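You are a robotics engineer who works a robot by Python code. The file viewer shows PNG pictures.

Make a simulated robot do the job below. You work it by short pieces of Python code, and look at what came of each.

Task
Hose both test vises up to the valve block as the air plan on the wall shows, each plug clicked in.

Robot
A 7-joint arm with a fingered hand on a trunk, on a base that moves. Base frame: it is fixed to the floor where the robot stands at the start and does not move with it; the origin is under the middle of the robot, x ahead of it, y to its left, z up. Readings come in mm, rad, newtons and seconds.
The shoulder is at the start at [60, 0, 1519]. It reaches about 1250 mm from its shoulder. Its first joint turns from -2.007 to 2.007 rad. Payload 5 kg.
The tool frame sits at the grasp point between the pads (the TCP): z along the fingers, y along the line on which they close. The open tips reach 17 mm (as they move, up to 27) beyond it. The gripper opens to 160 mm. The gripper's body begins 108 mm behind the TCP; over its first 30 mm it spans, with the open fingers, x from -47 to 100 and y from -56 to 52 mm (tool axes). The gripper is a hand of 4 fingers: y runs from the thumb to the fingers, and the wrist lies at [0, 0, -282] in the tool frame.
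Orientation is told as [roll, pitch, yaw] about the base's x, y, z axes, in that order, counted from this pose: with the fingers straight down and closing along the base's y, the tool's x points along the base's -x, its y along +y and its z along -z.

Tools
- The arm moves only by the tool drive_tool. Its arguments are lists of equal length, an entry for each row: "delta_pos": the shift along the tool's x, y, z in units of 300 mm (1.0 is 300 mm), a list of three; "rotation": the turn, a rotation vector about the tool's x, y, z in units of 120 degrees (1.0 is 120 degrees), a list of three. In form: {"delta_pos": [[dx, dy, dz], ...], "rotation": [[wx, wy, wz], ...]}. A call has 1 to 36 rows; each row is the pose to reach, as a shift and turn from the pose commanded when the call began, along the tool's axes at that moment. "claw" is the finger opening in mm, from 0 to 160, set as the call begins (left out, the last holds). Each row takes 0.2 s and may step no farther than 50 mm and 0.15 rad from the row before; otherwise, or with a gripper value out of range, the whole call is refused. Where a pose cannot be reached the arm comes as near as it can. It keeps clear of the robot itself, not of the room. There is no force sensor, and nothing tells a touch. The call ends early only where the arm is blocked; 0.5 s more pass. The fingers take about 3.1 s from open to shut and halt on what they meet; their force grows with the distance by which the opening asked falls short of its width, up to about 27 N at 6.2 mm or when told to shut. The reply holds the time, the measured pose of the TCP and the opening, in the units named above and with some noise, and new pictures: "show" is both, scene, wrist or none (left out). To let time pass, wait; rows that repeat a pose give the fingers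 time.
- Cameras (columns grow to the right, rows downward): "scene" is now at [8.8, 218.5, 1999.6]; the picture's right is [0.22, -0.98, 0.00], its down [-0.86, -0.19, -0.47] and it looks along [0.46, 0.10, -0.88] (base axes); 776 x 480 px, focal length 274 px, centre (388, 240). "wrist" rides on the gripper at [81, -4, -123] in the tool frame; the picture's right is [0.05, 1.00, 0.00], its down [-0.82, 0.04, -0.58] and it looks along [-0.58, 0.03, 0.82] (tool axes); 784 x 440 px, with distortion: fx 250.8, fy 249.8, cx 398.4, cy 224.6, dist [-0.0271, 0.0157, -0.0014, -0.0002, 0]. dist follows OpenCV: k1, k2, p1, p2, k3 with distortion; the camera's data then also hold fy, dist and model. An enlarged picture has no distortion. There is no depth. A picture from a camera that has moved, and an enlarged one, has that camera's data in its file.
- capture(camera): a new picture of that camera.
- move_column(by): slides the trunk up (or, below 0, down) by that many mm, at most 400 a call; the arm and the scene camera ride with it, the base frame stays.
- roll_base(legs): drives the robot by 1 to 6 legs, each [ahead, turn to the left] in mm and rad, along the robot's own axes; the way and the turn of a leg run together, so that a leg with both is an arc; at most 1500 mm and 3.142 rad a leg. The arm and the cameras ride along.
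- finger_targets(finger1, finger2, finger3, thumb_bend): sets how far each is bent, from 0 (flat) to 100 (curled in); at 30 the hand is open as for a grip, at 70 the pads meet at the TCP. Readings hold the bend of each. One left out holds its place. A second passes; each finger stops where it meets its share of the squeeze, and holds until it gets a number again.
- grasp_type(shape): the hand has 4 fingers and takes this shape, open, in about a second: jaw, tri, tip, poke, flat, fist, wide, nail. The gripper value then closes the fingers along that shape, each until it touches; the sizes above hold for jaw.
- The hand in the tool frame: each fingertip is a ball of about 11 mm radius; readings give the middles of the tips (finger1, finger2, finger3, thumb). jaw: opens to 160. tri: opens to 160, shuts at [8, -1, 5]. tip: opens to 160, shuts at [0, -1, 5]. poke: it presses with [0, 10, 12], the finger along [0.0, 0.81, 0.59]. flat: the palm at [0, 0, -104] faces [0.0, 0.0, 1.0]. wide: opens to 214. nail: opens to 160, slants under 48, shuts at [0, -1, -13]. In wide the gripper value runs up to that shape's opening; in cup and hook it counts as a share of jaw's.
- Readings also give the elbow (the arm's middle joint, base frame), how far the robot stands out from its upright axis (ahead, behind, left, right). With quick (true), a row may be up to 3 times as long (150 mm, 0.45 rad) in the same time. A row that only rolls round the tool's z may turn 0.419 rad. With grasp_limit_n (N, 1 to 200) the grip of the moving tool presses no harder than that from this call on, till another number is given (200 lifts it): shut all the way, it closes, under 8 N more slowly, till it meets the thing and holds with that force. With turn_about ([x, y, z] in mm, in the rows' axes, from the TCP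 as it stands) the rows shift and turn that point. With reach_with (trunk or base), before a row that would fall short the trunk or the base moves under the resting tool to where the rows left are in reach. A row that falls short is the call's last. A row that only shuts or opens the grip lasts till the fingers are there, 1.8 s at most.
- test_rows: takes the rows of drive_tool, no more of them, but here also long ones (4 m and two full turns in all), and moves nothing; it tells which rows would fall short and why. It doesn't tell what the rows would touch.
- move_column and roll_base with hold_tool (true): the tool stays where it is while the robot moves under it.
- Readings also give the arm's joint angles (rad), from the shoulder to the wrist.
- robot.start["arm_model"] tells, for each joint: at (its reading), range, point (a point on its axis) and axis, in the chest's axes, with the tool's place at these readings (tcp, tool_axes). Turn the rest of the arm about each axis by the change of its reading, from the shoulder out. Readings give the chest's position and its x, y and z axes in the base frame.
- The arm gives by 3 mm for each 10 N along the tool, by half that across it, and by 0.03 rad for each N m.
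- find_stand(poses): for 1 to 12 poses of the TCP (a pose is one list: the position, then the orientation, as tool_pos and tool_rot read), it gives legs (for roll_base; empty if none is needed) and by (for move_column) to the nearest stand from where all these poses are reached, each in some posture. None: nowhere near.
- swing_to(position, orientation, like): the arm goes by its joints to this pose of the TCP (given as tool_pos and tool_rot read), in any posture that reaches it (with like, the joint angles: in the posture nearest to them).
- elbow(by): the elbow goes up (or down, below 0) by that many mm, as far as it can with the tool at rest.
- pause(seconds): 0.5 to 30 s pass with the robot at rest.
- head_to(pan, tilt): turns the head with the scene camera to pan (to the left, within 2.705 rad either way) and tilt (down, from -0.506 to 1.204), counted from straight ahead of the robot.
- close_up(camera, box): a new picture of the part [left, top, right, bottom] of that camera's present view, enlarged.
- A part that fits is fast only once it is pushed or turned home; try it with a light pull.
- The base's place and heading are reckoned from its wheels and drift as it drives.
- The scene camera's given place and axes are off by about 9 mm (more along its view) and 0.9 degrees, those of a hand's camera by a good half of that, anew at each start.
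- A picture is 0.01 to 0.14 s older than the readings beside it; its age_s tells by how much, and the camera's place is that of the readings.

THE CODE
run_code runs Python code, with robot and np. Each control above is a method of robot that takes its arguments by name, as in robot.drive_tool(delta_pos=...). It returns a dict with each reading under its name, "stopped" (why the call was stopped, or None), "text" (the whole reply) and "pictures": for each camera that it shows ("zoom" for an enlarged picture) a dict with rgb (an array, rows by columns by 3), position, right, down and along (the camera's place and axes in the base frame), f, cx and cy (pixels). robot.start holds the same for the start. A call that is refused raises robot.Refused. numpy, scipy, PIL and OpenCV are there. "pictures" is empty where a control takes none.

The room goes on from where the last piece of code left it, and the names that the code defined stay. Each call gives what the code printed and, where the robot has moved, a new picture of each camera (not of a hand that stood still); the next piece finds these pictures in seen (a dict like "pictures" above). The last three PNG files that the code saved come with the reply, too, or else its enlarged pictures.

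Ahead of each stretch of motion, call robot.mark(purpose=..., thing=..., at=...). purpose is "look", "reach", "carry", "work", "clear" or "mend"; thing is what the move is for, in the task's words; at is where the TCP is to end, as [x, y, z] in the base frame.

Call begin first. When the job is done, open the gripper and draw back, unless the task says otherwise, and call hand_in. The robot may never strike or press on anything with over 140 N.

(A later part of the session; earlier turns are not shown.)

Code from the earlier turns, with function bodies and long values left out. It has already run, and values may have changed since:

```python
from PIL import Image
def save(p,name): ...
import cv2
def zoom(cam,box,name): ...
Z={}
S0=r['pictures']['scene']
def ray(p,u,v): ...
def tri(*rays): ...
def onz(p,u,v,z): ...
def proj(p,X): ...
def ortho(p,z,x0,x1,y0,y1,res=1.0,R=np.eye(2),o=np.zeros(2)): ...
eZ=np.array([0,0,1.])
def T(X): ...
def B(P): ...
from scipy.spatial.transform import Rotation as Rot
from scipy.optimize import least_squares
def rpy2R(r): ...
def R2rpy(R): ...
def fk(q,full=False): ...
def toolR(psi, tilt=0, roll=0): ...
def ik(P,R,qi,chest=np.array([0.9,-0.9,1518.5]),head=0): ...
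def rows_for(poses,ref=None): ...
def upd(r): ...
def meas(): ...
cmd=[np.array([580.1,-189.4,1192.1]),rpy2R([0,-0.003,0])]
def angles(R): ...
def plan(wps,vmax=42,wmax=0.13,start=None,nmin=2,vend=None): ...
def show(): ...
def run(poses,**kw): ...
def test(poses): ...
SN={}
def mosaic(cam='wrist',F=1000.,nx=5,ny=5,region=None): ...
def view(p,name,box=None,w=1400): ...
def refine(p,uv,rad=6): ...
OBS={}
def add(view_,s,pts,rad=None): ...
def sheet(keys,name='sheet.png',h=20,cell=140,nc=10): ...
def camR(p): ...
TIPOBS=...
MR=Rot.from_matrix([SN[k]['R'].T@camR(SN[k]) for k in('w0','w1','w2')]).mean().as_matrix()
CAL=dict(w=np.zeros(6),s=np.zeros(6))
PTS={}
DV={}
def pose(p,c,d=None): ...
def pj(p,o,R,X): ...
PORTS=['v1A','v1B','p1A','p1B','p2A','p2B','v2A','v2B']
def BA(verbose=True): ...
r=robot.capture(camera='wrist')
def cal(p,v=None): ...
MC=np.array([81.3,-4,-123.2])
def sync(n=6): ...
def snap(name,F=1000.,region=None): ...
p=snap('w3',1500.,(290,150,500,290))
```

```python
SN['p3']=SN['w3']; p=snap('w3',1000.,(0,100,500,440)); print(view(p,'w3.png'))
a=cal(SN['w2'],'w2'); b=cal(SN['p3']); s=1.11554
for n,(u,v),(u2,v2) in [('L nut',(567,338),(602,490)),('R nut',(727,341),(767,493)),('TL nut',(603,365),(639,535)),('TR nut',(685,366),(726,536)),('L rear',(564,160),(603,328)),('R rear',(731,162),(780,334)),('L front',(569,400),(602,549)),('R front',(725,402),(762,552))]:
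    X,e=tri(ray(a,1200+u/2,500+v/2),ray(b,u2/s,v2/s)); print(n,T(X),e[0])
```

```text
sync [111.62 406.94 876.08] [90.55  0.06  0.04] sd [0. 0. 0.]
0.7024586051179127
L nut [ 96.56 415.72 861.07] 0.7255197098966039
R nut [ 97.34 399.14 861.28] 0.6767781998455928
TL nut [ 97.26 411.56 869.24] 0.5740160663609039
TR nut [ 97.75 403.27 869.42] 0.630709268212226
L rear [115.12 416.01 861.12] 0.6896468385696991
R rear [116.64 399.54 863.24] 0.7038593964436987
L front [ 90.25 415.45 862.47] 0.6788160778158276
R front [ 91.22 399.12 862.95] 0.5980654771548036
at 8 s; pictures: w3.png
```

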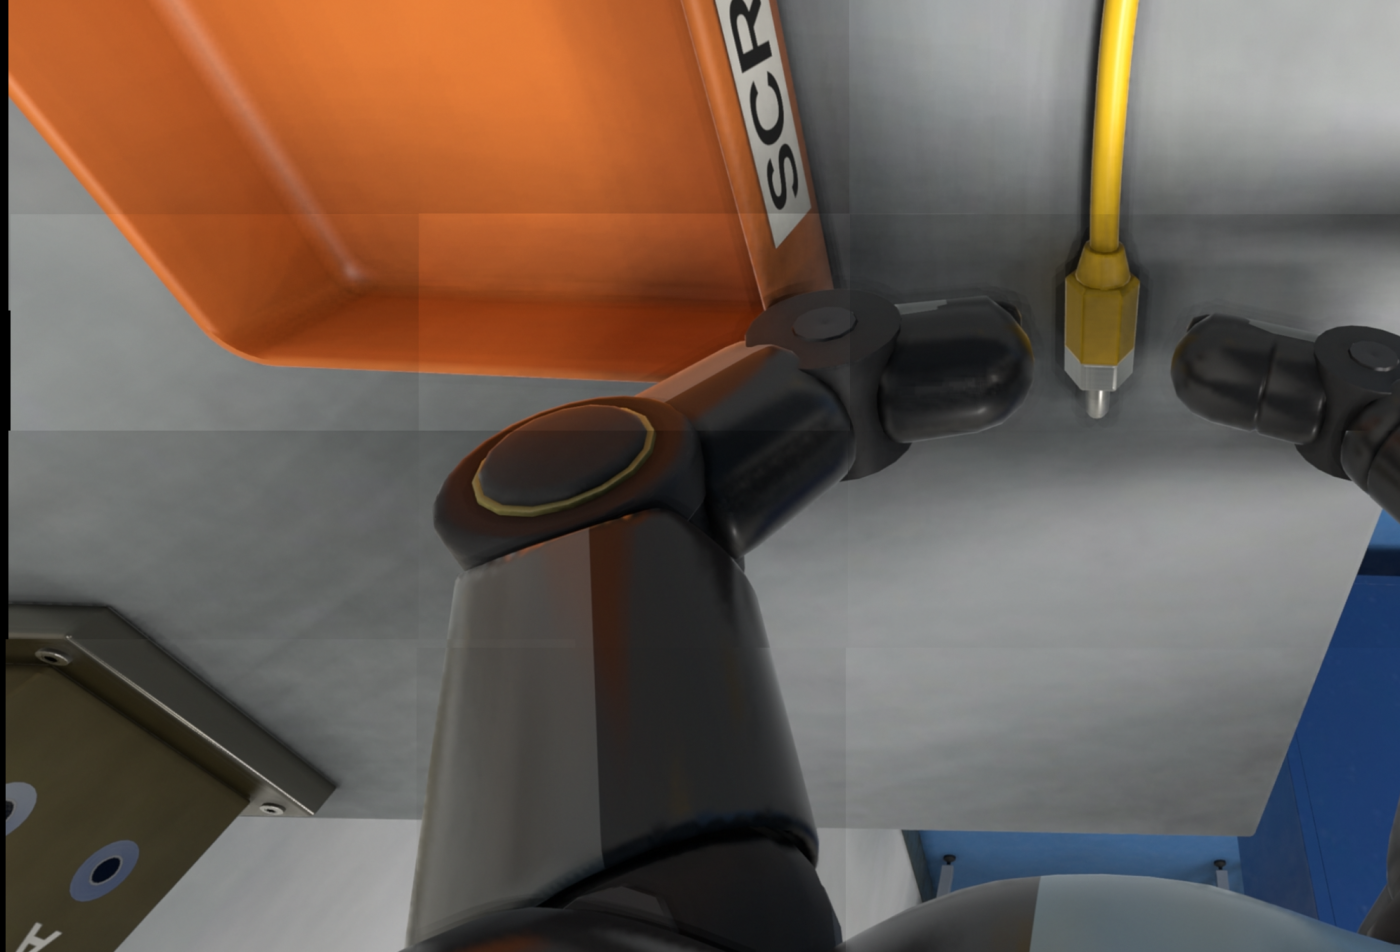

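```python
add('w3',0.70246,dict(v1A=(105,870,20),v1FR=(53,657,8),v1FL=(272,809,6),cFL=(1254,836),ytip=(1098,417)))
BA()
a=cal(SN['w2'],'w2'); s0=cal(SN['s0'])
for n,(u,v),(u2,v2) in [('tray FL rim',(583,337),(633,823)),('tray BL rim',(292,323),(550,738)),('label',(586,257),(659,803))]:
    X,e=tri(ray(a,u/.50176,v/.50176),ray(s0,u2/.97765,v2/.97765)); print(n,T(X),e[0])
def toolcam(p):
    cw=CAL['w']; R=MR@Rot.from_rotvec(cw[3:]).as_matrix(); q=dict(p); q.update(position=MC+MR@cw[:3],right=R[:,0],down=R[:,1],along=R[:,2]); return q
def onx(p,u,v,x):
    o,d=ray(p,u,v); return o+d*(x-o[0])/d[0]
tc=toolcam(SN['w2'])
for n,(u,v),x in [('thumb IP',(590,430),15),('thumb MP',(403,527),18),('thumb MP edge',(311,570),16),('thumb IP edge',(533,440),14),('f2 DIP',(980,455),12),('f2 PIP',(1140,563),14),('f1 DIP',(1348,386),42),('f1 PIP',(1363,475),44),('thumb nail',(724,421),0),('f nail',(853,429),0)]:
    print(n,onx(tc,u/.50176,v/.50176,x))
```

```text
cost 6.440462020448095 w [2.48 0.01 0.23] [ 0.28  0.15 -0.12] sd [0.61 0.62 1.52] [0.12 0.16 0.18] s [-4.7  -4.19  8.71] [ 0.42  0.13 -0.61]
w0 [-0.08  0.02 -0.08] [-0.01  0.04  0.  ]
w1 [0.14 0.05 0.38] [ 0.06 -0.06 -0.03]
w2 [ 0.   -0.27 -0.18] [-0.06 -0.01 -0.  ]
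w3 [-0.08  0.18 -0.07] [-0.01 -0.    0.03]
btip [341.31 361.9  861.71] [1.   1.41 3.4 ]
cFL [-187.55  318.82  856.55] [3.01 1.96 2.43]
cFR [964.07 329.54 861.8 ] [14.18  3.9  13.74]
p1A [ 85.72 742.23 902.32] [1.77 2.8  2.22]
p1B [125.79 742.56 902.36] [1.71 2.73 2.23]
p2A [165.84 742.99 902.34] [1.66 2.68 2.23]
p2B [205.91 743.32 902.35] [1.63 2.63 2.23]
rgBL [679.67 574.31 866.94] [2.19 2.46 2.69]
rgFL [681.67 484.57 866.02] [2.1  2.1  2.66]
rgFR [781.16 484.57 866.82] [3.44 2.41 3.87]
v1A [-116.74  740.12  902.43] [2.34 3.26 2.19]
v1B [-72.66 740.72 902.42] [2.18 3.16 2.2 ]
v1FL [-149.71  734.97  870.78] [2.51 3.47 2.38]
v1FR [-39.6  736.58 870.83] [2.07 3.17 2.35]
v2A [364.14 744.92 902.3 ] [1.68 2.56 2.23]
v2B [408.15 745.46 902.34] [1.78 2.57 2.24]
v2FL [331.16 739.9  870.79] [1.73 2.68 2.39]
vbFL [ 50.68 742.29 870.78] [1.94 3.05 2.4 ]
vbFR [240.53 744.03 870.86] [1.75 2.75 2.39]
ytip [ 78.68 406.68 865.53] [1.76 1.38 3.05]
ytip2 [572.09 412.47 865.37] [2.44 1.76 3.45]
bad [] [-0.1   0.16  0.2  -0.34]
tray FL rim [103.24 471.17 886.81] 1.3229114433305276
tray BL rim [103.17 573.62 887.85] 0.24704273630971027
label [130.82 467.85 883.42] 0.15895745714194653
thumb IP [ 15.   -46.45 -23.84]
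thumb MP [ 18.   -65.11 -60.56]
thumb MP edge [ 16.   -74.97 -68.76]
thumb IP edge [ 14.   -58.31 -27.52]
f2 DIP [ 12.    47.47 -22.66]
f2 PIP [ 14.    66.21 -58.6 ]
f1 DIP [ 42.   106.47 -37.35]
f1 PIP [ 44.    76.87 -69.72]
thumb nail [  0.   -19.14   6.79]
f nail [ 0.   20.11  5.6 ]
at 8 s; pictures: none, as the robot has not moved
```

```python
PP=np.array([PTS[n] for n in PORTS]); d=PP[-1]-PP[0]; th=np.arctan2(d[1],d[0])
eU=np.array([np.cos(th),np.sin(th),0]); eV=np.array([-np.sin(th),np.cos(th),0]); RT=np.stack([eU,eV,eZ],1)
print(np.degrees(th),T(PP)); sync()
b=cal(SN['p3']); s=1.11554
pts=np.array([onz(b,u/s,v/s,865) for u,v in [(603,328),(780,334),(602,549),(762,552)]])
rear,front=pts[:2].mean(0),pts[2:].mean(0); ax=(front-rear)/np.linalg.norm(front-rear)
G=front-19.5*ax; print(T(G),np.degrees(np.arctan2(-T(ax)[0],T(ax)[1])),np.linalg.norm(front-rear),cmd[1].T@(G-cmd[0]))
g=T(G)
run(plan([([g[0],g[1]-0.3,868],(90.3,0,0)),([g[0],g[1]-0.3,859],(90.3,0,0))],vmax=5),claw=22)
p=snap('p4',1500.,(290,150,500,290)); print(view(p,'p4.png'))
```

```text
-31.934629180941705 [[-109.21  741.27  902.43]
 [ -65.13  741.42  902.42]
 [  93.26  741.32  902.32]
 [ 133.33  741.24  902.36]
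 [ 173.38  741.27  902.34]
 [ 213.46  741.19  902.35]
 [ 371.69  741.18  902.3 ]
 [ 415.71  741.27  902.34]]
sync [115.75 405.78 876.08] [89.97  0.06  0.04] sd [0. 0. 0.]
[116.3 405.9 865. ] 90.29519494156573 25.074188418940718 [ 0.56 -0.12 11.08]
t 9.8 TCP [117.   404.39 861.1 ] ang [90.56 -0.    0.06] cmd [116.3 405.6 859. ] open 21.5 stopped None 
 q [-1.169, 1.386, -0.274, 2.15, -0.634, -0.466, -2.466] tips [[30.8, 124.0, -13.6], [0.1, 21.6, -12.0], [-30.1, 121.7, -11.8], [0.1, -23.9, -14.2]] chest [0.6, 0.1, 1517.9]
sync [116.23 404.81 859.55] [90.53 -0.04  0.13] sd [0. 0. 0.]
1.1155378486055776
at 10 s; pictures: scene, wrist, p4.png
```

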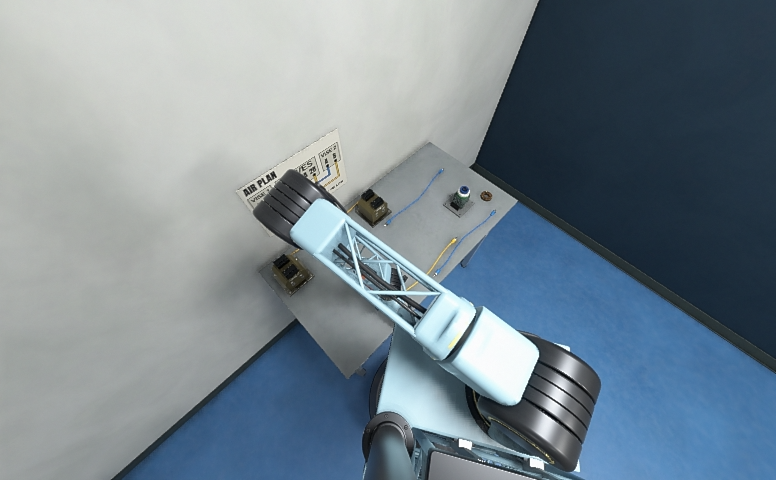

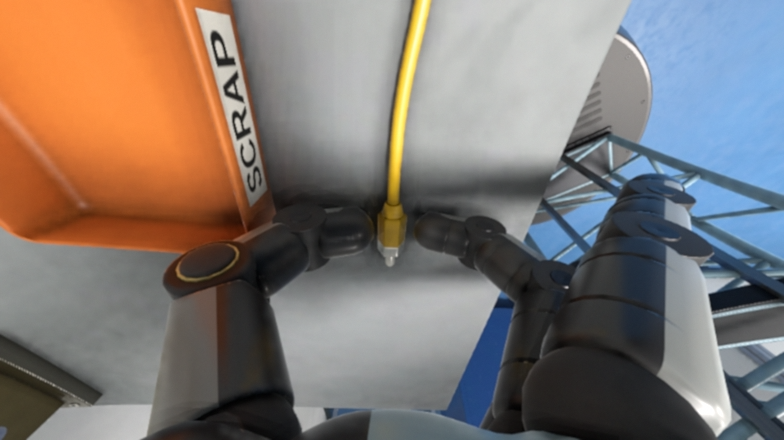

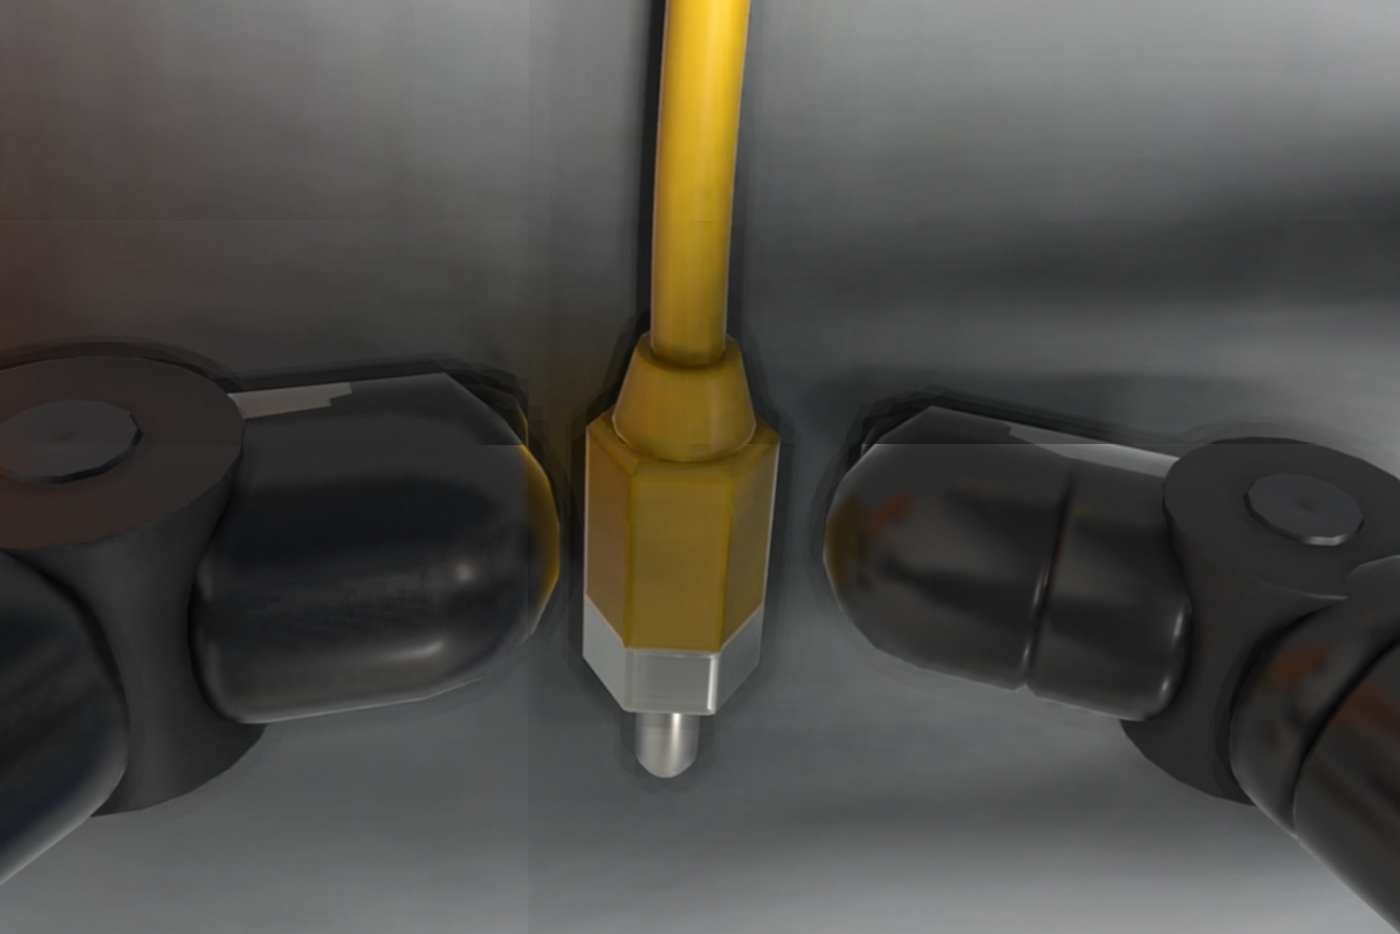

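```python
def bywidth(p,a,b,w=16.17):
    o,d1=ray(p,*a); o,d2=ray(p,*b)
    # both at equal tool z
    A=d1/d1[2]; Bv=d2/d2[2]; k=w/np.linalg.norm(A-Bv); return o+k*(A+Bv)/2
s=1.11554
for nm,prs in [('p3',[((603,328),(780,334)),((602,490),(767,493)),((602,549),(762,552))]),('p4',[((586,427),(779,435)),((584,594),(763,600)),((583,655),(758,661))])]:
    tc=toolcam(SN[nm])
    for a,b in prs:
        X=bywidth(tc,np.array(a)/s,np.array(b)/s); print(nm,X,T(SN[nm]['P']+SN[nm]['R']@X))
```

```text
p3 [ 6.2  -0.16 10.97] [121.93 405.93 865.11]
p3 [-12.21  -0.05  11.76] [103.52 405.83 864.34]
p3 [-20.03   0.    12.55] [ 95.71 405.78 863.55]
p4 [ 5.54 -0.65 -4.96] [121.76 405.52 864.51]
p4 [-12.73  -0.73  -4.27] [103.49 405.43 863.81]
p4 [-19.5   -0.74  -4.79] [ 96.71 405.38 864.32]
at 10 s; pictures: none, as the robot has not moved
```

```python
def rel(dU=0,dV=0,dZ=0,n=1,**kw):
    P,R=cmd[0].copy(),cmd[1].copy(); d=B([dU,dV,dZ])
    return run([(P+d*(i+1)/n,R) for i in range(n)],**kw)
rel(0.5,0.3,-2.8)
rel(claw=0,grasp_limit_n=6)
p=snap('p5',1500.,(290,150,500,290)); print(view(p,'p5.png'))
```

```text
t 10.3 TCP [116.95 404.48 859.1 ] ang [90.56 -0.    0.06] cmd [116.73 405.11 856.75] open 21.8 stopped None 
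 q [-1.169, 1.391, -0.274, 2.145, -0.634, -0.466, -2.466] tips [[30.8, 124.0, -13.6], [0.1, 21.6, -12.0], [-30.1, 121.7, -11.8], [0.1, -23.9, -14.2]] chest [0.4, -0.1, 1518.0]
t 11.0 TCP [116.94 404.12 859.3 ] ang [90.45 -0.    0.06] cmd [116.73 405.11 856.75] open 12.4 stopped None 
 q [-1.169, 1.389, -0.274, 2.145, -0.634, -0.466, -2.464] tips [[30.8, 124.0, -13.6], [0.3, 16.1, -12.1], [-30.6, 124.6, -14.9], [0.0, -19.2, -14.2]] chest [0.4, -0.1, 1518.0]
sync [116.55 404.41 855.87] [90.48 -0.03  0.08] sd [0. 0. 0.]
1.1155378486055776
at 11 s; pictures: scene, wrist, p5.png
```

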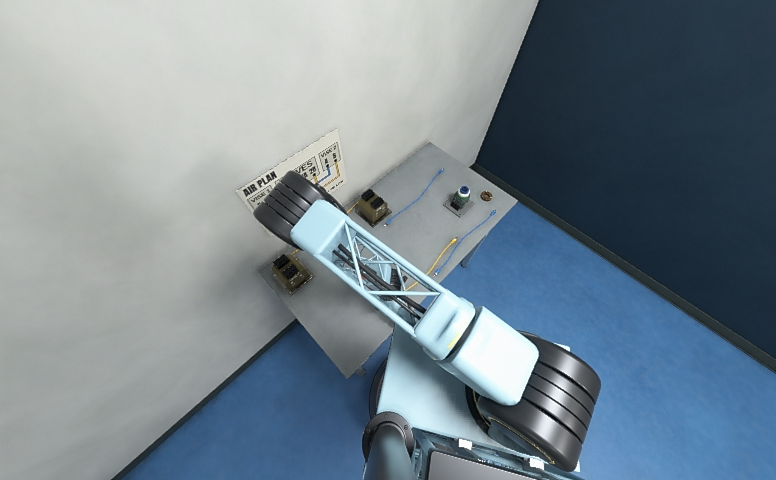

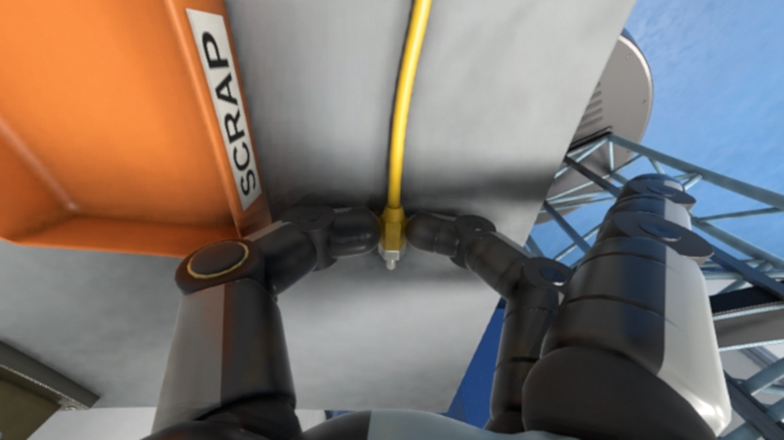

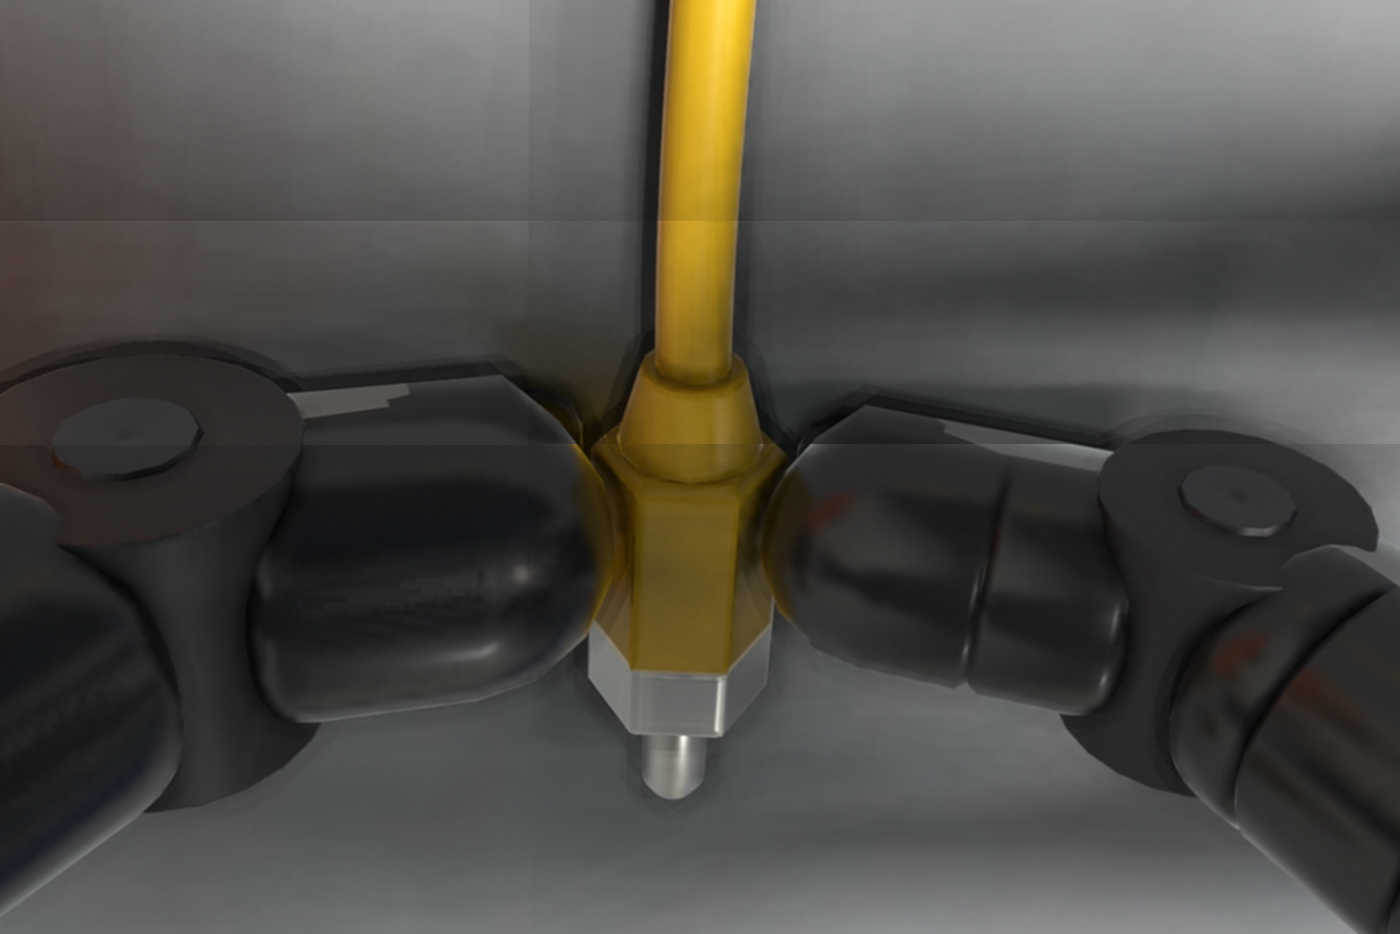

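```python
robot.mark(purpose='carry',thing='yellow hose plug to vise 1 port B',at=[float(x) for x in B([-65,722,895])])
P,R=cmd[0].copy(),cmd[1].copy()
run([(P+[0,0,z],R) for z in (0,3,10,18,26,34,40)],claw=0,grasp_limit_n=20)
p=snap('p6',1500.,(290,150,500,290)); print(view(p,'p6.png'))
```

```text
t 13.0 TCP [116.13 406.56 898.  ] ang [90.45 -0.    0.06] cmd [116.55 404.41 895.87] open 4.9 stopped None 
 q [-1.159, 1.306, -0.276, 2.21, -0.658, -0.445, -2.471] tips [[30.3, 106.9, -2.0], [-0.3, 12.6, -10.9], [-29.8, 106.5, -2.1], [-0.3, -17.2, -13.9]] chest [-0.0, 0.4, 1519.6]
sync [115.32 405.94 896.97] [90.54  0.18  0.18] sd [0. 0. 0.]
1.1155378486055776
at 13 s; pictures: scene, wrist, p6.png
```

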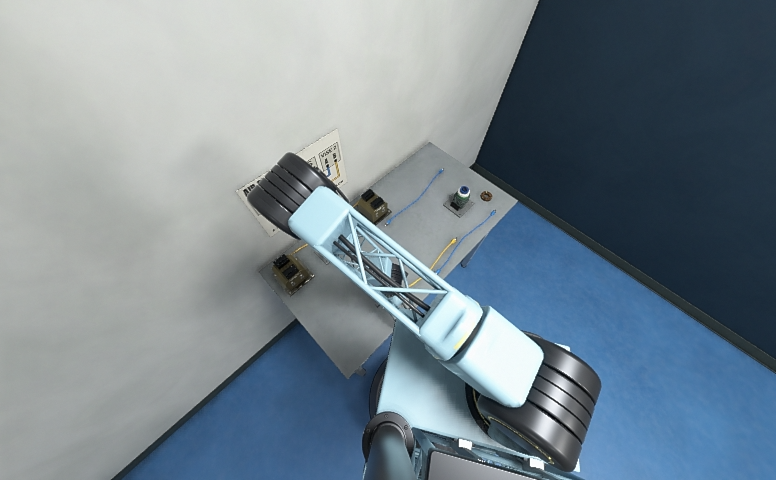

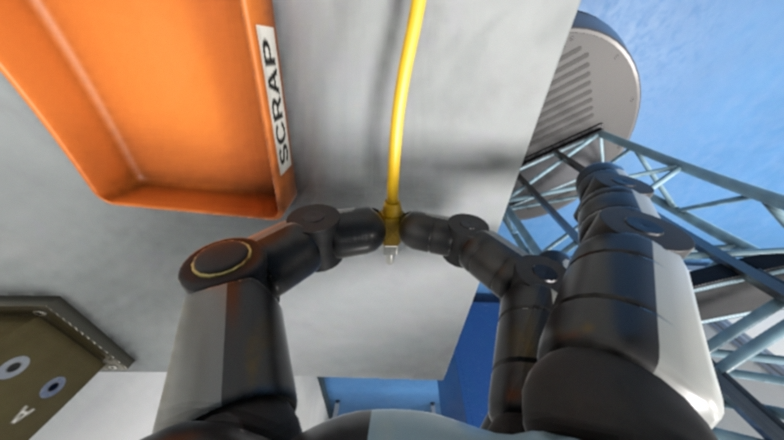

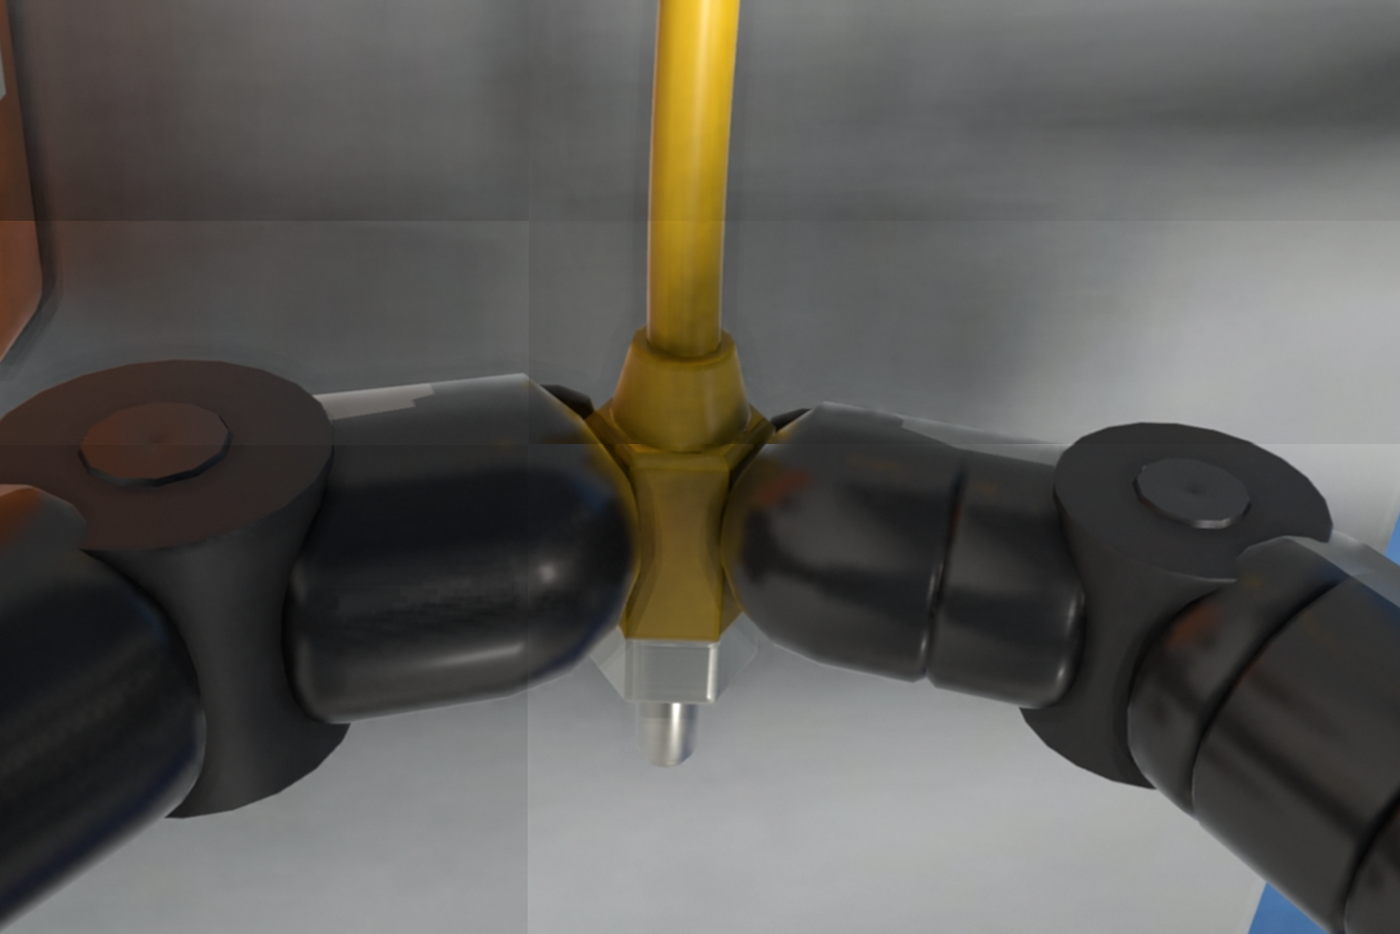

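```python
DIM=dict(R=8.083,nut=7.,body=25.5,stem=13.,rs=3.0)
def plugR(a):  # yaw,pitch(+ = tip toward -z tool, i.e. up),roll in deg ; plug frame = tool frame when zero (tip toward -x)
    return Rot.from_euler('ZYX',[a[0],-a[1],a[2]],degrees=True).as_matrix()
def mp(n,D=None):
    D=D or DIM
    if n=='tip': return np.array([-(D['stem']-D['rs']),0,0.])
    x={'f':0,'n':D['nut'],'r':D['body']}[n[0]]
    k={'L':180,'TL':240,'TR':300,'R':0,'BR':60,'BL':120}[n[1:]]
    return np.array([x,D['R']*np.cos(np.radians(k)),D['R']*np.sin(np.radians(k))])
s=1.11554
C4=dict(rL=(586,427),rR=(779,435),nL=(584,594),nTL=(625,648),nTR=(720,651),nR=(763,600),fL=(583,655),fTL=(624,712),fTR=(716,715),fR=(758,661),tip=(666,746))
C3=dict(rL=(603,328),rR=(780,334),nL=(602,490),nTL=(639,535),nTR=(726,536),nR=(767,493),fL=(602,549),fTL=(639,595),fTR=(723,597),fR=(762,552),tip=(678,635))
C2=dict(rL=(564,160),rR=(731,162),nL=(567,338),nTL=(603,365),nTR=(685,366),nR=(727,341),fL=(569,400),fTL=(604,433),fTR=(683,434),fR=(725,402),tip=(646,493))
data=[(toolcam(SN['p4']),{k:np.array(v)/s for k,v in C4.items()}),(toolcam(SN['p3']),{k:np.array(v)/s for k,v in C3.items()}),(toolcam(SN['w2']),{k:np.array(v)/2+[1200,500] for k,v in C2.items()})]
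def f(x):
    D=dict(DIM,nut=x[0],body=x[1],stem=x[2]); r=[]
    for i,(tc,C) in enumerate(data):
        t=x[3+4*i:6+4*i]; R=plugR([x[6+4*i],0,0])
        r+=[proj(tc,t+R@mp(k,D))[0]-v for k,v in C.items()]
    return np.concatenate(r)
sol=least_squares(f,[7,26,13,-20,0,-5,0,-20,0,11,0,-5,-10,70,0]); print(sol.x,np.sqrt(np.mean(sol.fun**2)))
DIM.update(nut=sol.x[0],body=sol.x[1],stem=sol.x[2])
def overlay(p,t,R,name,half=230,extra=None,w=1100):
    tc=toolcam(p); c=proj(tc,t+R@[8,0,0])[0]; k=w/(2*half)
    M=np.array([[k,0,w/2-k*c[0]],[0,k,w/2-k*c[1]]]); im=cv2.warpAffine(p['rgb'],M,(w,w),flags=cv2.INTER_CUBIC)
    im=(255*(im/255.)**0.7).astype(np.uint8); raw=im.copy()
    def pl(X,col=(255,0,0),closed=False):
        uv=(proj(tc,X)-c)*k+w/2; cv2.polylines(im,[np.round(uv*16).astype(np.int32)],closed,col,1,cv2.LINE_AA,4)
    cs=['L','TL','TR','R','BR','BL']
    for a in 'fnr': pl(np.array([t+R@mp(a+b) for b in cs]),closed=True)
    for b in cs: pl(np.array([t+R@mp('f'+b),t+R@mp('r'+b)]))
    an=np.linspace(0,2*np.pi,40); tp=t+R@mp('tip')
    uv=(proj(tc,tp)[0]-c)*k+w/2; rr=DIM['rs']*tc['f']/((tp-tc['position'])@tc['along'])*k
    cv2.circle(im,tuple(np.round(uv*16).astype(int).tolist()),int(rr*16),(255,0,0),1,cv2.LINE_AA,4)
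    if extra is not None:
        for X in extra: pl(X,(0,255,0))
    Image.fromarray(im).save(name); return raw,(lambda uv:(np.array(uv,float)-w/2)/k+c)
def fitplug(p,C,x0=(-20,0,-4,0,0,0),prior=None):
    tc=toolcam(p)
    def f(x):
        R=plugR(x[3:]); return np.concatenate([proj(tc,x[:3]+R@mp(k))[0]-v for k,v in C.items()])
    so=least_squares(f,x0); sd=np.sqrt(np.diag(np.linalg.inv(so.jac.T@so.jac)))*max(0.7,np.sqrt(np.mean(so.fun**2)))
    print('plug',so.x,'sd',sd,'rms',np.sqrt(np.mean(so.fun**2))); return so.x
C6=dict(rL=(590,416),rR=(773,424),nTL=(622,639),nTR=(719,641),fL=(590,655),fTL=(622,702),fTR=(716,703),fR=(760,645),tip=(666,737))
x=fitplug(SN['p6'],{k:np.array(v)/s for k,v in C6.items()})
raw,inv=overlay(SN['p6'],x[:3],plugR(x[3:]),'ov.png'); Image.fromarray(raw).save('raw.png')
```

```text
[  7.2   25.08  13.72 -19.21  -0.69  -5.39   0.01 -18.73   0.01  10.65  -0.57  -5.32 -10.06  70.46  -1.2 ] 0.9486617052196846
plug [-19.66  -0.69  -3.65  -0.48   0.81   0.92] sd [1.14 0.16 1.29 0.56 1.2  1.35] rms 3.2466143884190295
at 13 s; pictures: ov.png, raw.png
```

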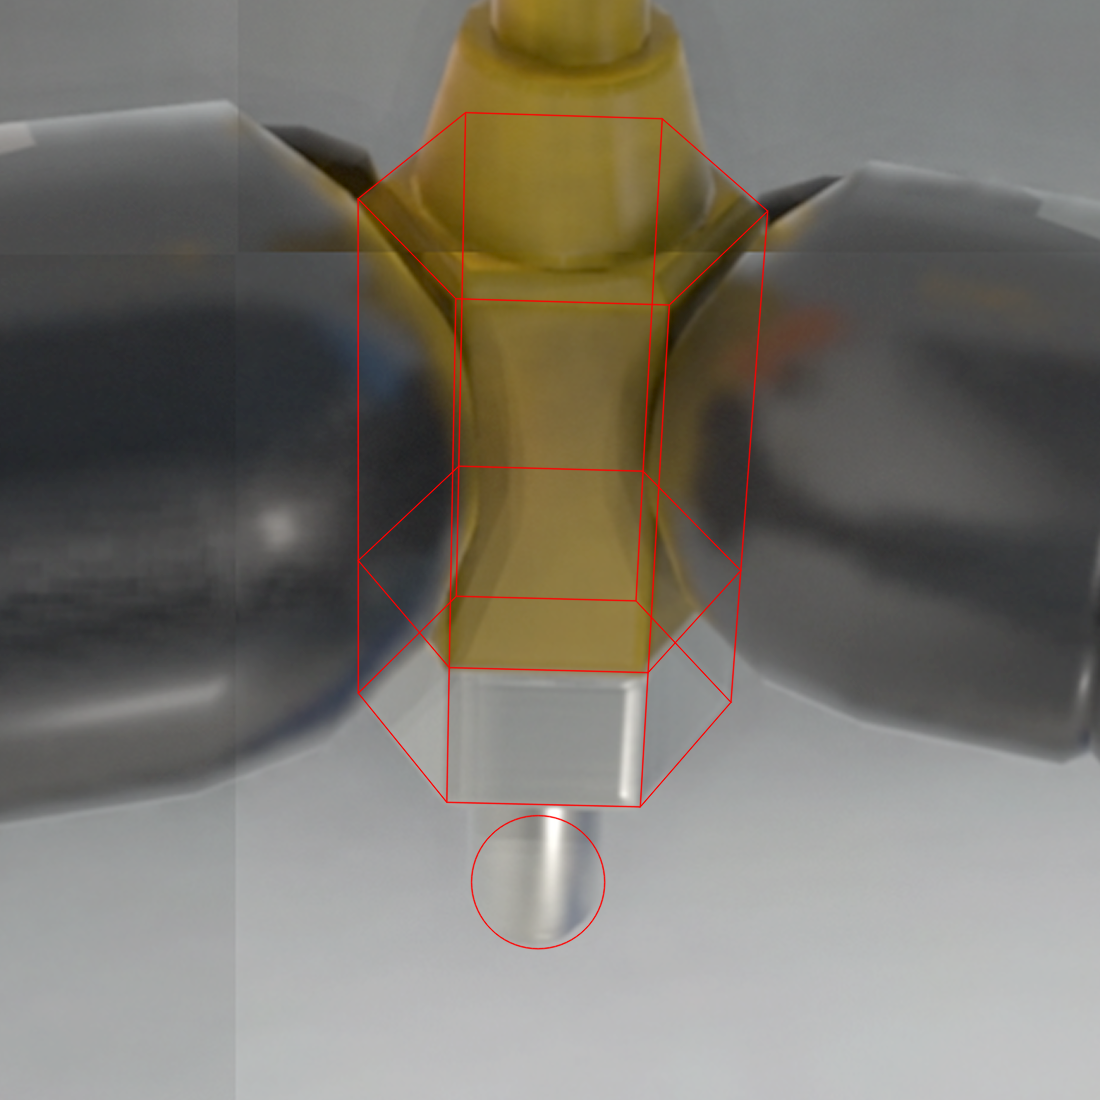

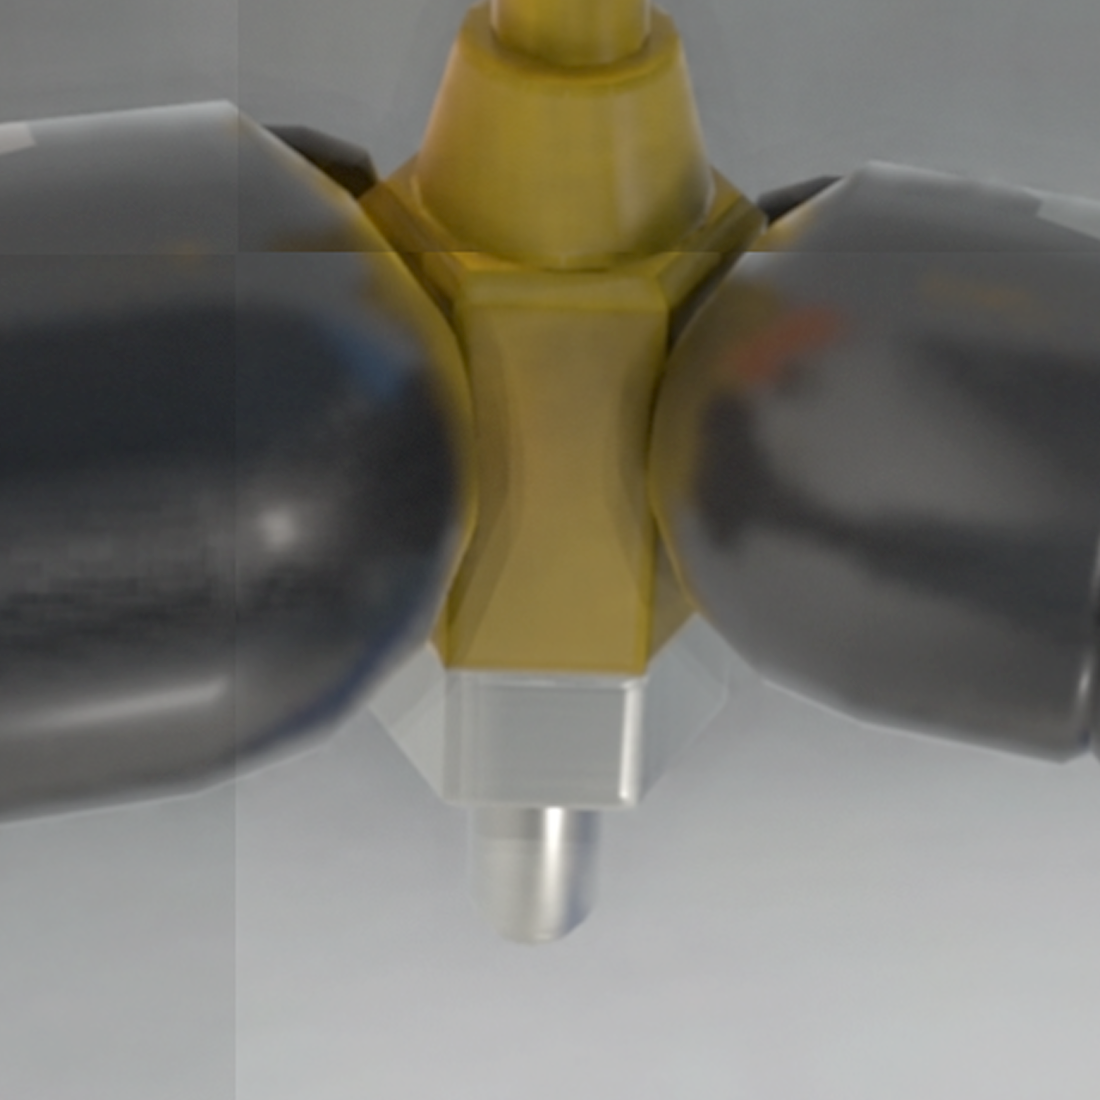

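```python
Za=cal(Z['a']); Zb=cal(Z['b']); Zc=cal(Z['c']); Zw=cal(Z['w1'],None); w1=cal(SN['w1'],'w1'); w0=cal(SN['w0'],'w0'); w2=cal(SN['w2'],'w2')
def onV(p,u,v,V):
    o,d=ray(p,u,v); return T(o+d*(V-o@eV)/(d@eV))
VF=741.3
for n,p,uv in [('v1 face BL',Za,(358,412)),('v1 face BR',Za,(491,312)),('v1 cham L',Za,(319,376)),('v1 top L',Za,(329,344)),('v1 top R',Za,(432,264)),('v1 cham R',Za,(465,259)),('vb TL',Zb,(281,353)),('vb TR',Zb,(499,180)),('vb BL',Zb,(301,401))]:
    print(n,onV(p,*uv,VF))
k=.50176
for n,uv in [('vb TL',(903,701)),('vb TR',(733,676)),('vb BR',(741,615))]: print(n,onV(w1,uv[0]/k,uv[1]/k,VF))
for n,a,b in [('valve2 TFR',(471,173),(748,703)),('valve2 TFL',(392,229),(809,712)),('valve1 TFL',(286,313),(889,724)),('knob1 TFL',(272,242),(870,763)),('knob2 TFR',(422,135),(747,752))]:
    X,e=tri(ray(Zb,*a),ray(w1,b[0]/k,b[1]/k)); print(n,T(X),e[0])
view(SN['w0'],'a.png',box=(1330,650,1730,1100),w=900); view(SN['w1'],'b.png',box=(1000,1100,2100,1620),w=1400)
Image.fromarray(cv2.resize(Z['c']['rgb'][80:400,220:540],None,fx=3,fy=3,interpolation=cv2.INTER_CUBIC)).save('c.png')
```

```text
v1 face BL [-134.72  741.3   867.63]
v1 face BR [-43.   741.3  857.45]
v1 cham L [-136.14  741.3   933.53]
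v1 top L [-121.27  741.3   955.35]
v1 top R [-54.18 741.3  952.58]
v1 cham R [-38.23 741.3  932.21]
vb TL [ 69.84 741.3  939.39]
vb TR [237.71 741.3  935.83]
vb BL [ 69.05 741.3  873.64]
vb TL [ 70.83 741.3  936.68]
vb TR [238.51 741.3  940.52]
vb BR [236.93 741.3  875.36]
valve2 TFR [221.69 744.41 960.47] 0.6207232219700083
valve2 TFL [164.03 749.64 957.24] 0.13395894103552258
valve1 TFL [ 84.97 750.4  956.26] 0.20442745281986255
knob1 TFL [100.48 774.45 983.88] 3.1588491178463283
knob2 TFR [211.84 771.23 987.04] 2.4905670388989765
at 13 s; pictures: a.png, b.png, c.png
```

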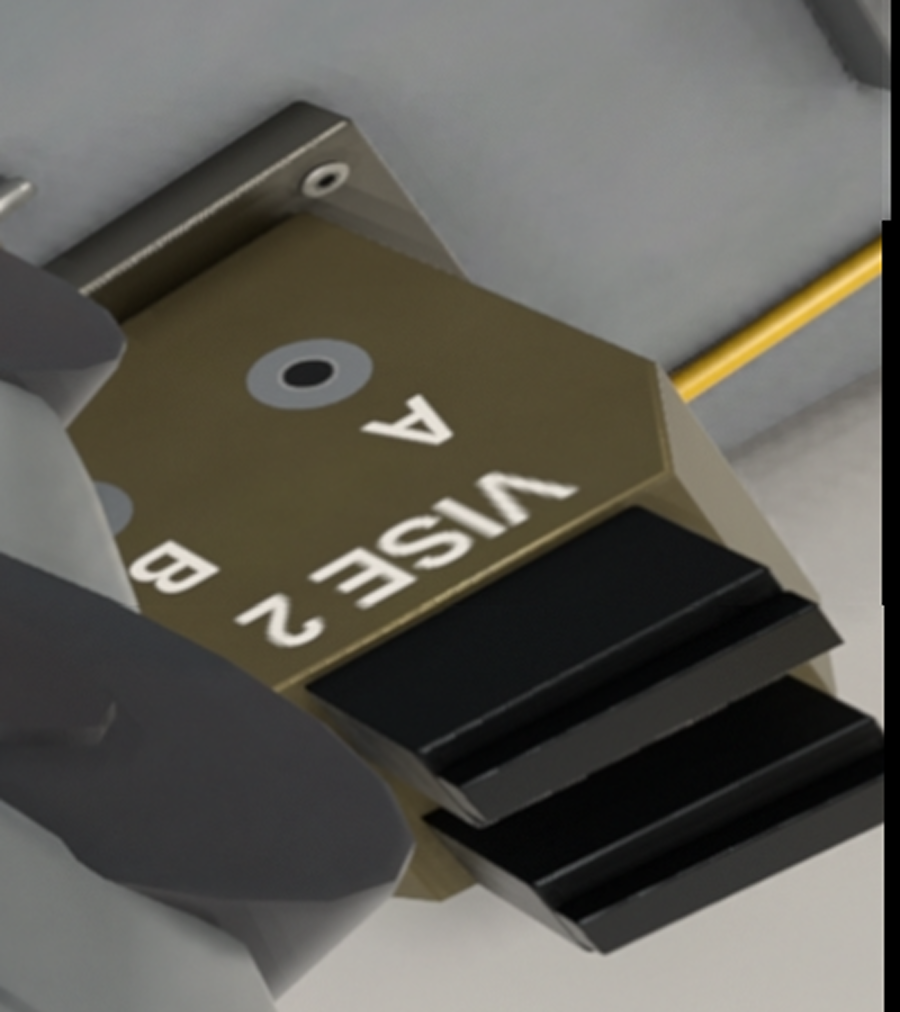

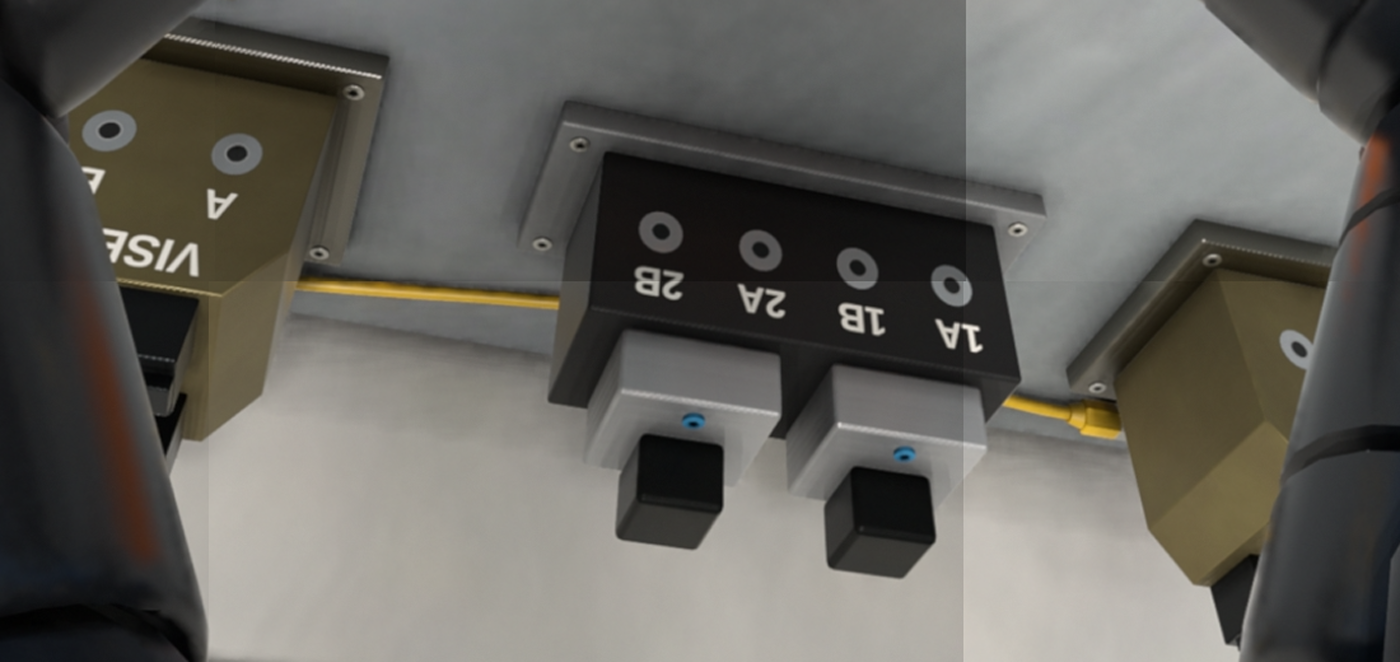

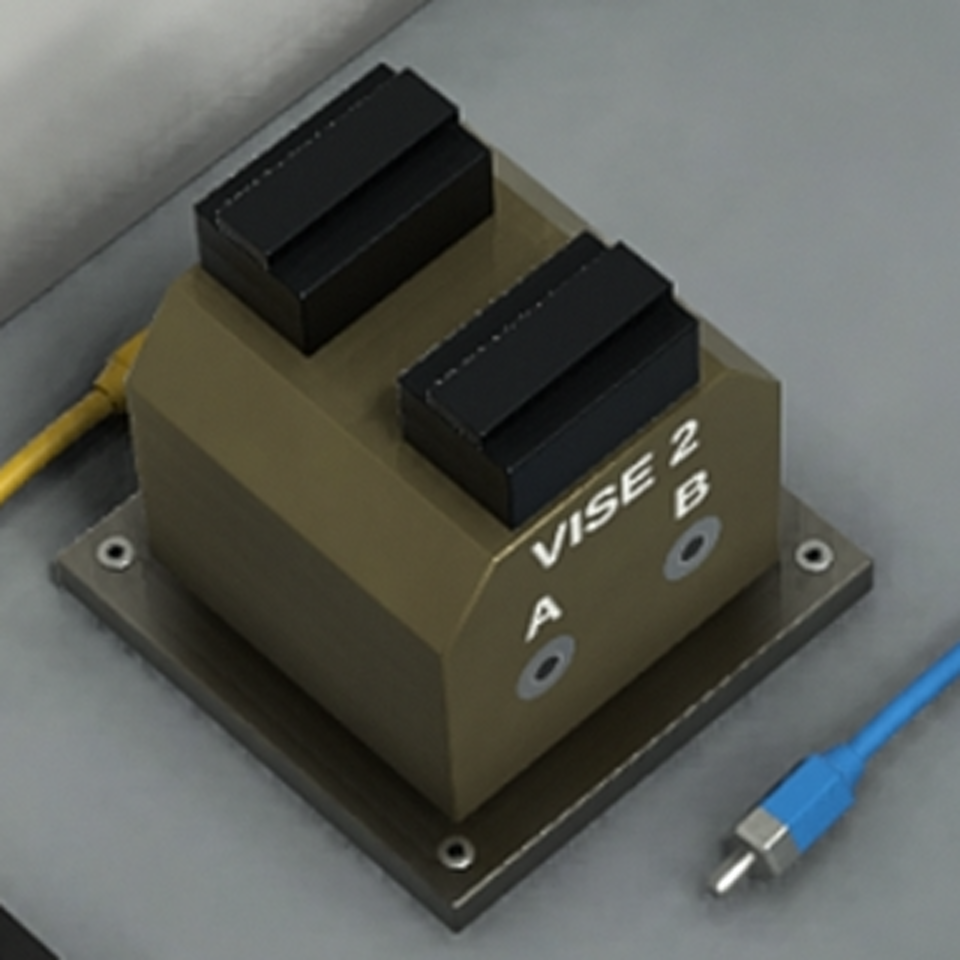

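```python
for n,c,a in [('jaw TFL',(510,470),(768,568)),('jaw TFR',(697,318),(420,750)),('jaw BFL',(513,527),(635,505)),('strip TFL',(483,438),(815,603)),('strip TRL',(428,395),(843,641)),('rear strip TRR',(408,68),(603,953)),('body TFL',(497,555),(668,468)),('cham FL',(442,653),(655,362)),('rear jaw TFL',(303,293),(868,715))]:
    X,e=tri(ray(Zc,220+c[0]/3,80+c[1]/3),ray(w0,1330+a[0]/2.25,650+a[1]/2.25)); print(n,T(X),e[0])
ZT=857.3
print('rear cham',T(onz(Zc,220+128/3,80+385/3,932)),'plate BL',T(onz(Zc,220+50/3,80+567/3,869)),'plate FL',T(onz(Zc,220+457/3,80+908/3,869)),'plate FR',T(onz(Zc,220+872/3,80+563/3,869)))
print('rear plug R cone',T(onz(Zc,220+105/3,80+395/3,ZT+7)),T(onz(Zc,220+140/3,80+355/3,ZT+7)))
k=1400/1100
for uv in [(1115,421),(1080,416),(1065,413),(1010,402),(555,302),(430,293),(300,283)]: print('rear hose',T(onz(w1,1000+uv[0]/k,1100+uv[1]/k,ZT+6)))
for uv in [(210,620),(270,581),(340,541),(410,489),(460,442),(500,396),(535,372)]: print('s0 rear hose',T(onz(s0,uv[0]/.97765,uv[1]/.97765,ZT+3)))
for uv in [(44,707),(897,59),(1340,354),(488,1246)]: print('table',T(onz(s0,uv[0]/.97765,uv[1]/.97765,ZT)))
for uv in [(674,481),(971,190),(918,732),(1233,398),(1035,535),(1182,335)]: print('tips',T(onz(s0,uv[0]/.97765,uv[1]/.97765,ZT+7)))
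print('vb rear',T(onz(Zb,207,287,938)),T(onz(Zb,423,113,938)), 'plate',T(onz(Zb,194,345,869)),T(onz(Zb,291,435,869)),T(onz(Zb,544,226,869)))
S0c=cal(S0)
print('wall/floor',[T(onz(cal(Z['g']),*uv,0)) for uv in [(45,480),(440,128)]], T(onz(cal(Z['d']),378,168,0)))
# poster corners
print('poster',tri(ray(s0,101/.97765,535/.97765),ray(w1,583/.50176,818/.50176)))
```

```text
jaw TFL [367.03 743.06 977.77] 0.0866297817092979
jaw TFR [420.78 743.39 977.6 ] 0.1810786373567427
jaw BFL [367.18 743.39 956.73] 0.09261763907817303
strip TFL [366.74 750.36 982.62] 0.4971109669532101
strip TRL [366.39 766.27 982.35] 0.6153657759731036
rear strip TRR [421.08 830.38 982.41] 0.25048949765341544
body TFL [360.19 741.   955.41] 0.5334678473875362
cham FL [344.17 741.73 936.08] 0.020883136005921808
rear jaw TFL [367.29 805.54 977.11] 0.3537233495521693
rear cham [345.35 841.21 932.  ] plate BL [326.33 854.47 869.  ] plate FL [329.64 725.92 869.  ] plate FR [457.6  725.97 869.  ]
rear plug R cone [368.52 883.76 864.3 ] [381.71 886.49 864.3 ]
rear hose [-63.72 885.89 863.3 ]
rear hose [-44.46 886.65 863.3 ]
rear hose [-35.89 886.21 863.3 ]
rear hose [ -4.86 884.6  863.3 ]
rear hose [231.48 865.2  863.3 ]
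rear hose [287.26 874.94 863.3 ]
rear hose [344.39 884.39 863.3 ]
s0 rear hose [-29.22 885.36 860.3 ]
s0 rear hose [ 33.79 879.24 860.3 ]
s0 rear hose [106.12 867.15 860.3 ]
s0 rear hose [189.41 865.07 860.3 ]
s0 rear hose [258.57 872.27 860.3 ]
s0 rear hose [322.6 885.9 860.3]
s0 rear hose [367.16 883.17 860.3 ]
table [-183.32  920.23  857.3 ]
table [970.67 921.18 857.3 ]
table [971.04 320.17 857.3 ]
table [-185.32  320.01  857.3 ]
tips [374.66 690.62 864.3 ]
tips [868.19 726.6  864.3 ]
tips [345.66 357.08 864.3 ]
tips [840.7 365.4 864.3]
tips [575.16 407.67 864.3 ]
tips [869.32 447.47 864.3 ]
vb rear [ 66.37 806.4  938.  ] [235.74 809.12 938.  ] plate [ 46.98 819.59 869.  ] [ 51.27 730.26 869.  ] [257.06 729.87 869.  ]
wall/floor [array([-1215.77,   927.58,    -0.  ]), array([-262.34,  933.88,    0.  ])] [1791.41  918.27    0.  ]
poster (array([612.01, 716.2 , 993.71]), [196.76743440936872, 196.76743440936872])
at 13 s; pictures: none, as the robot has not moved
```

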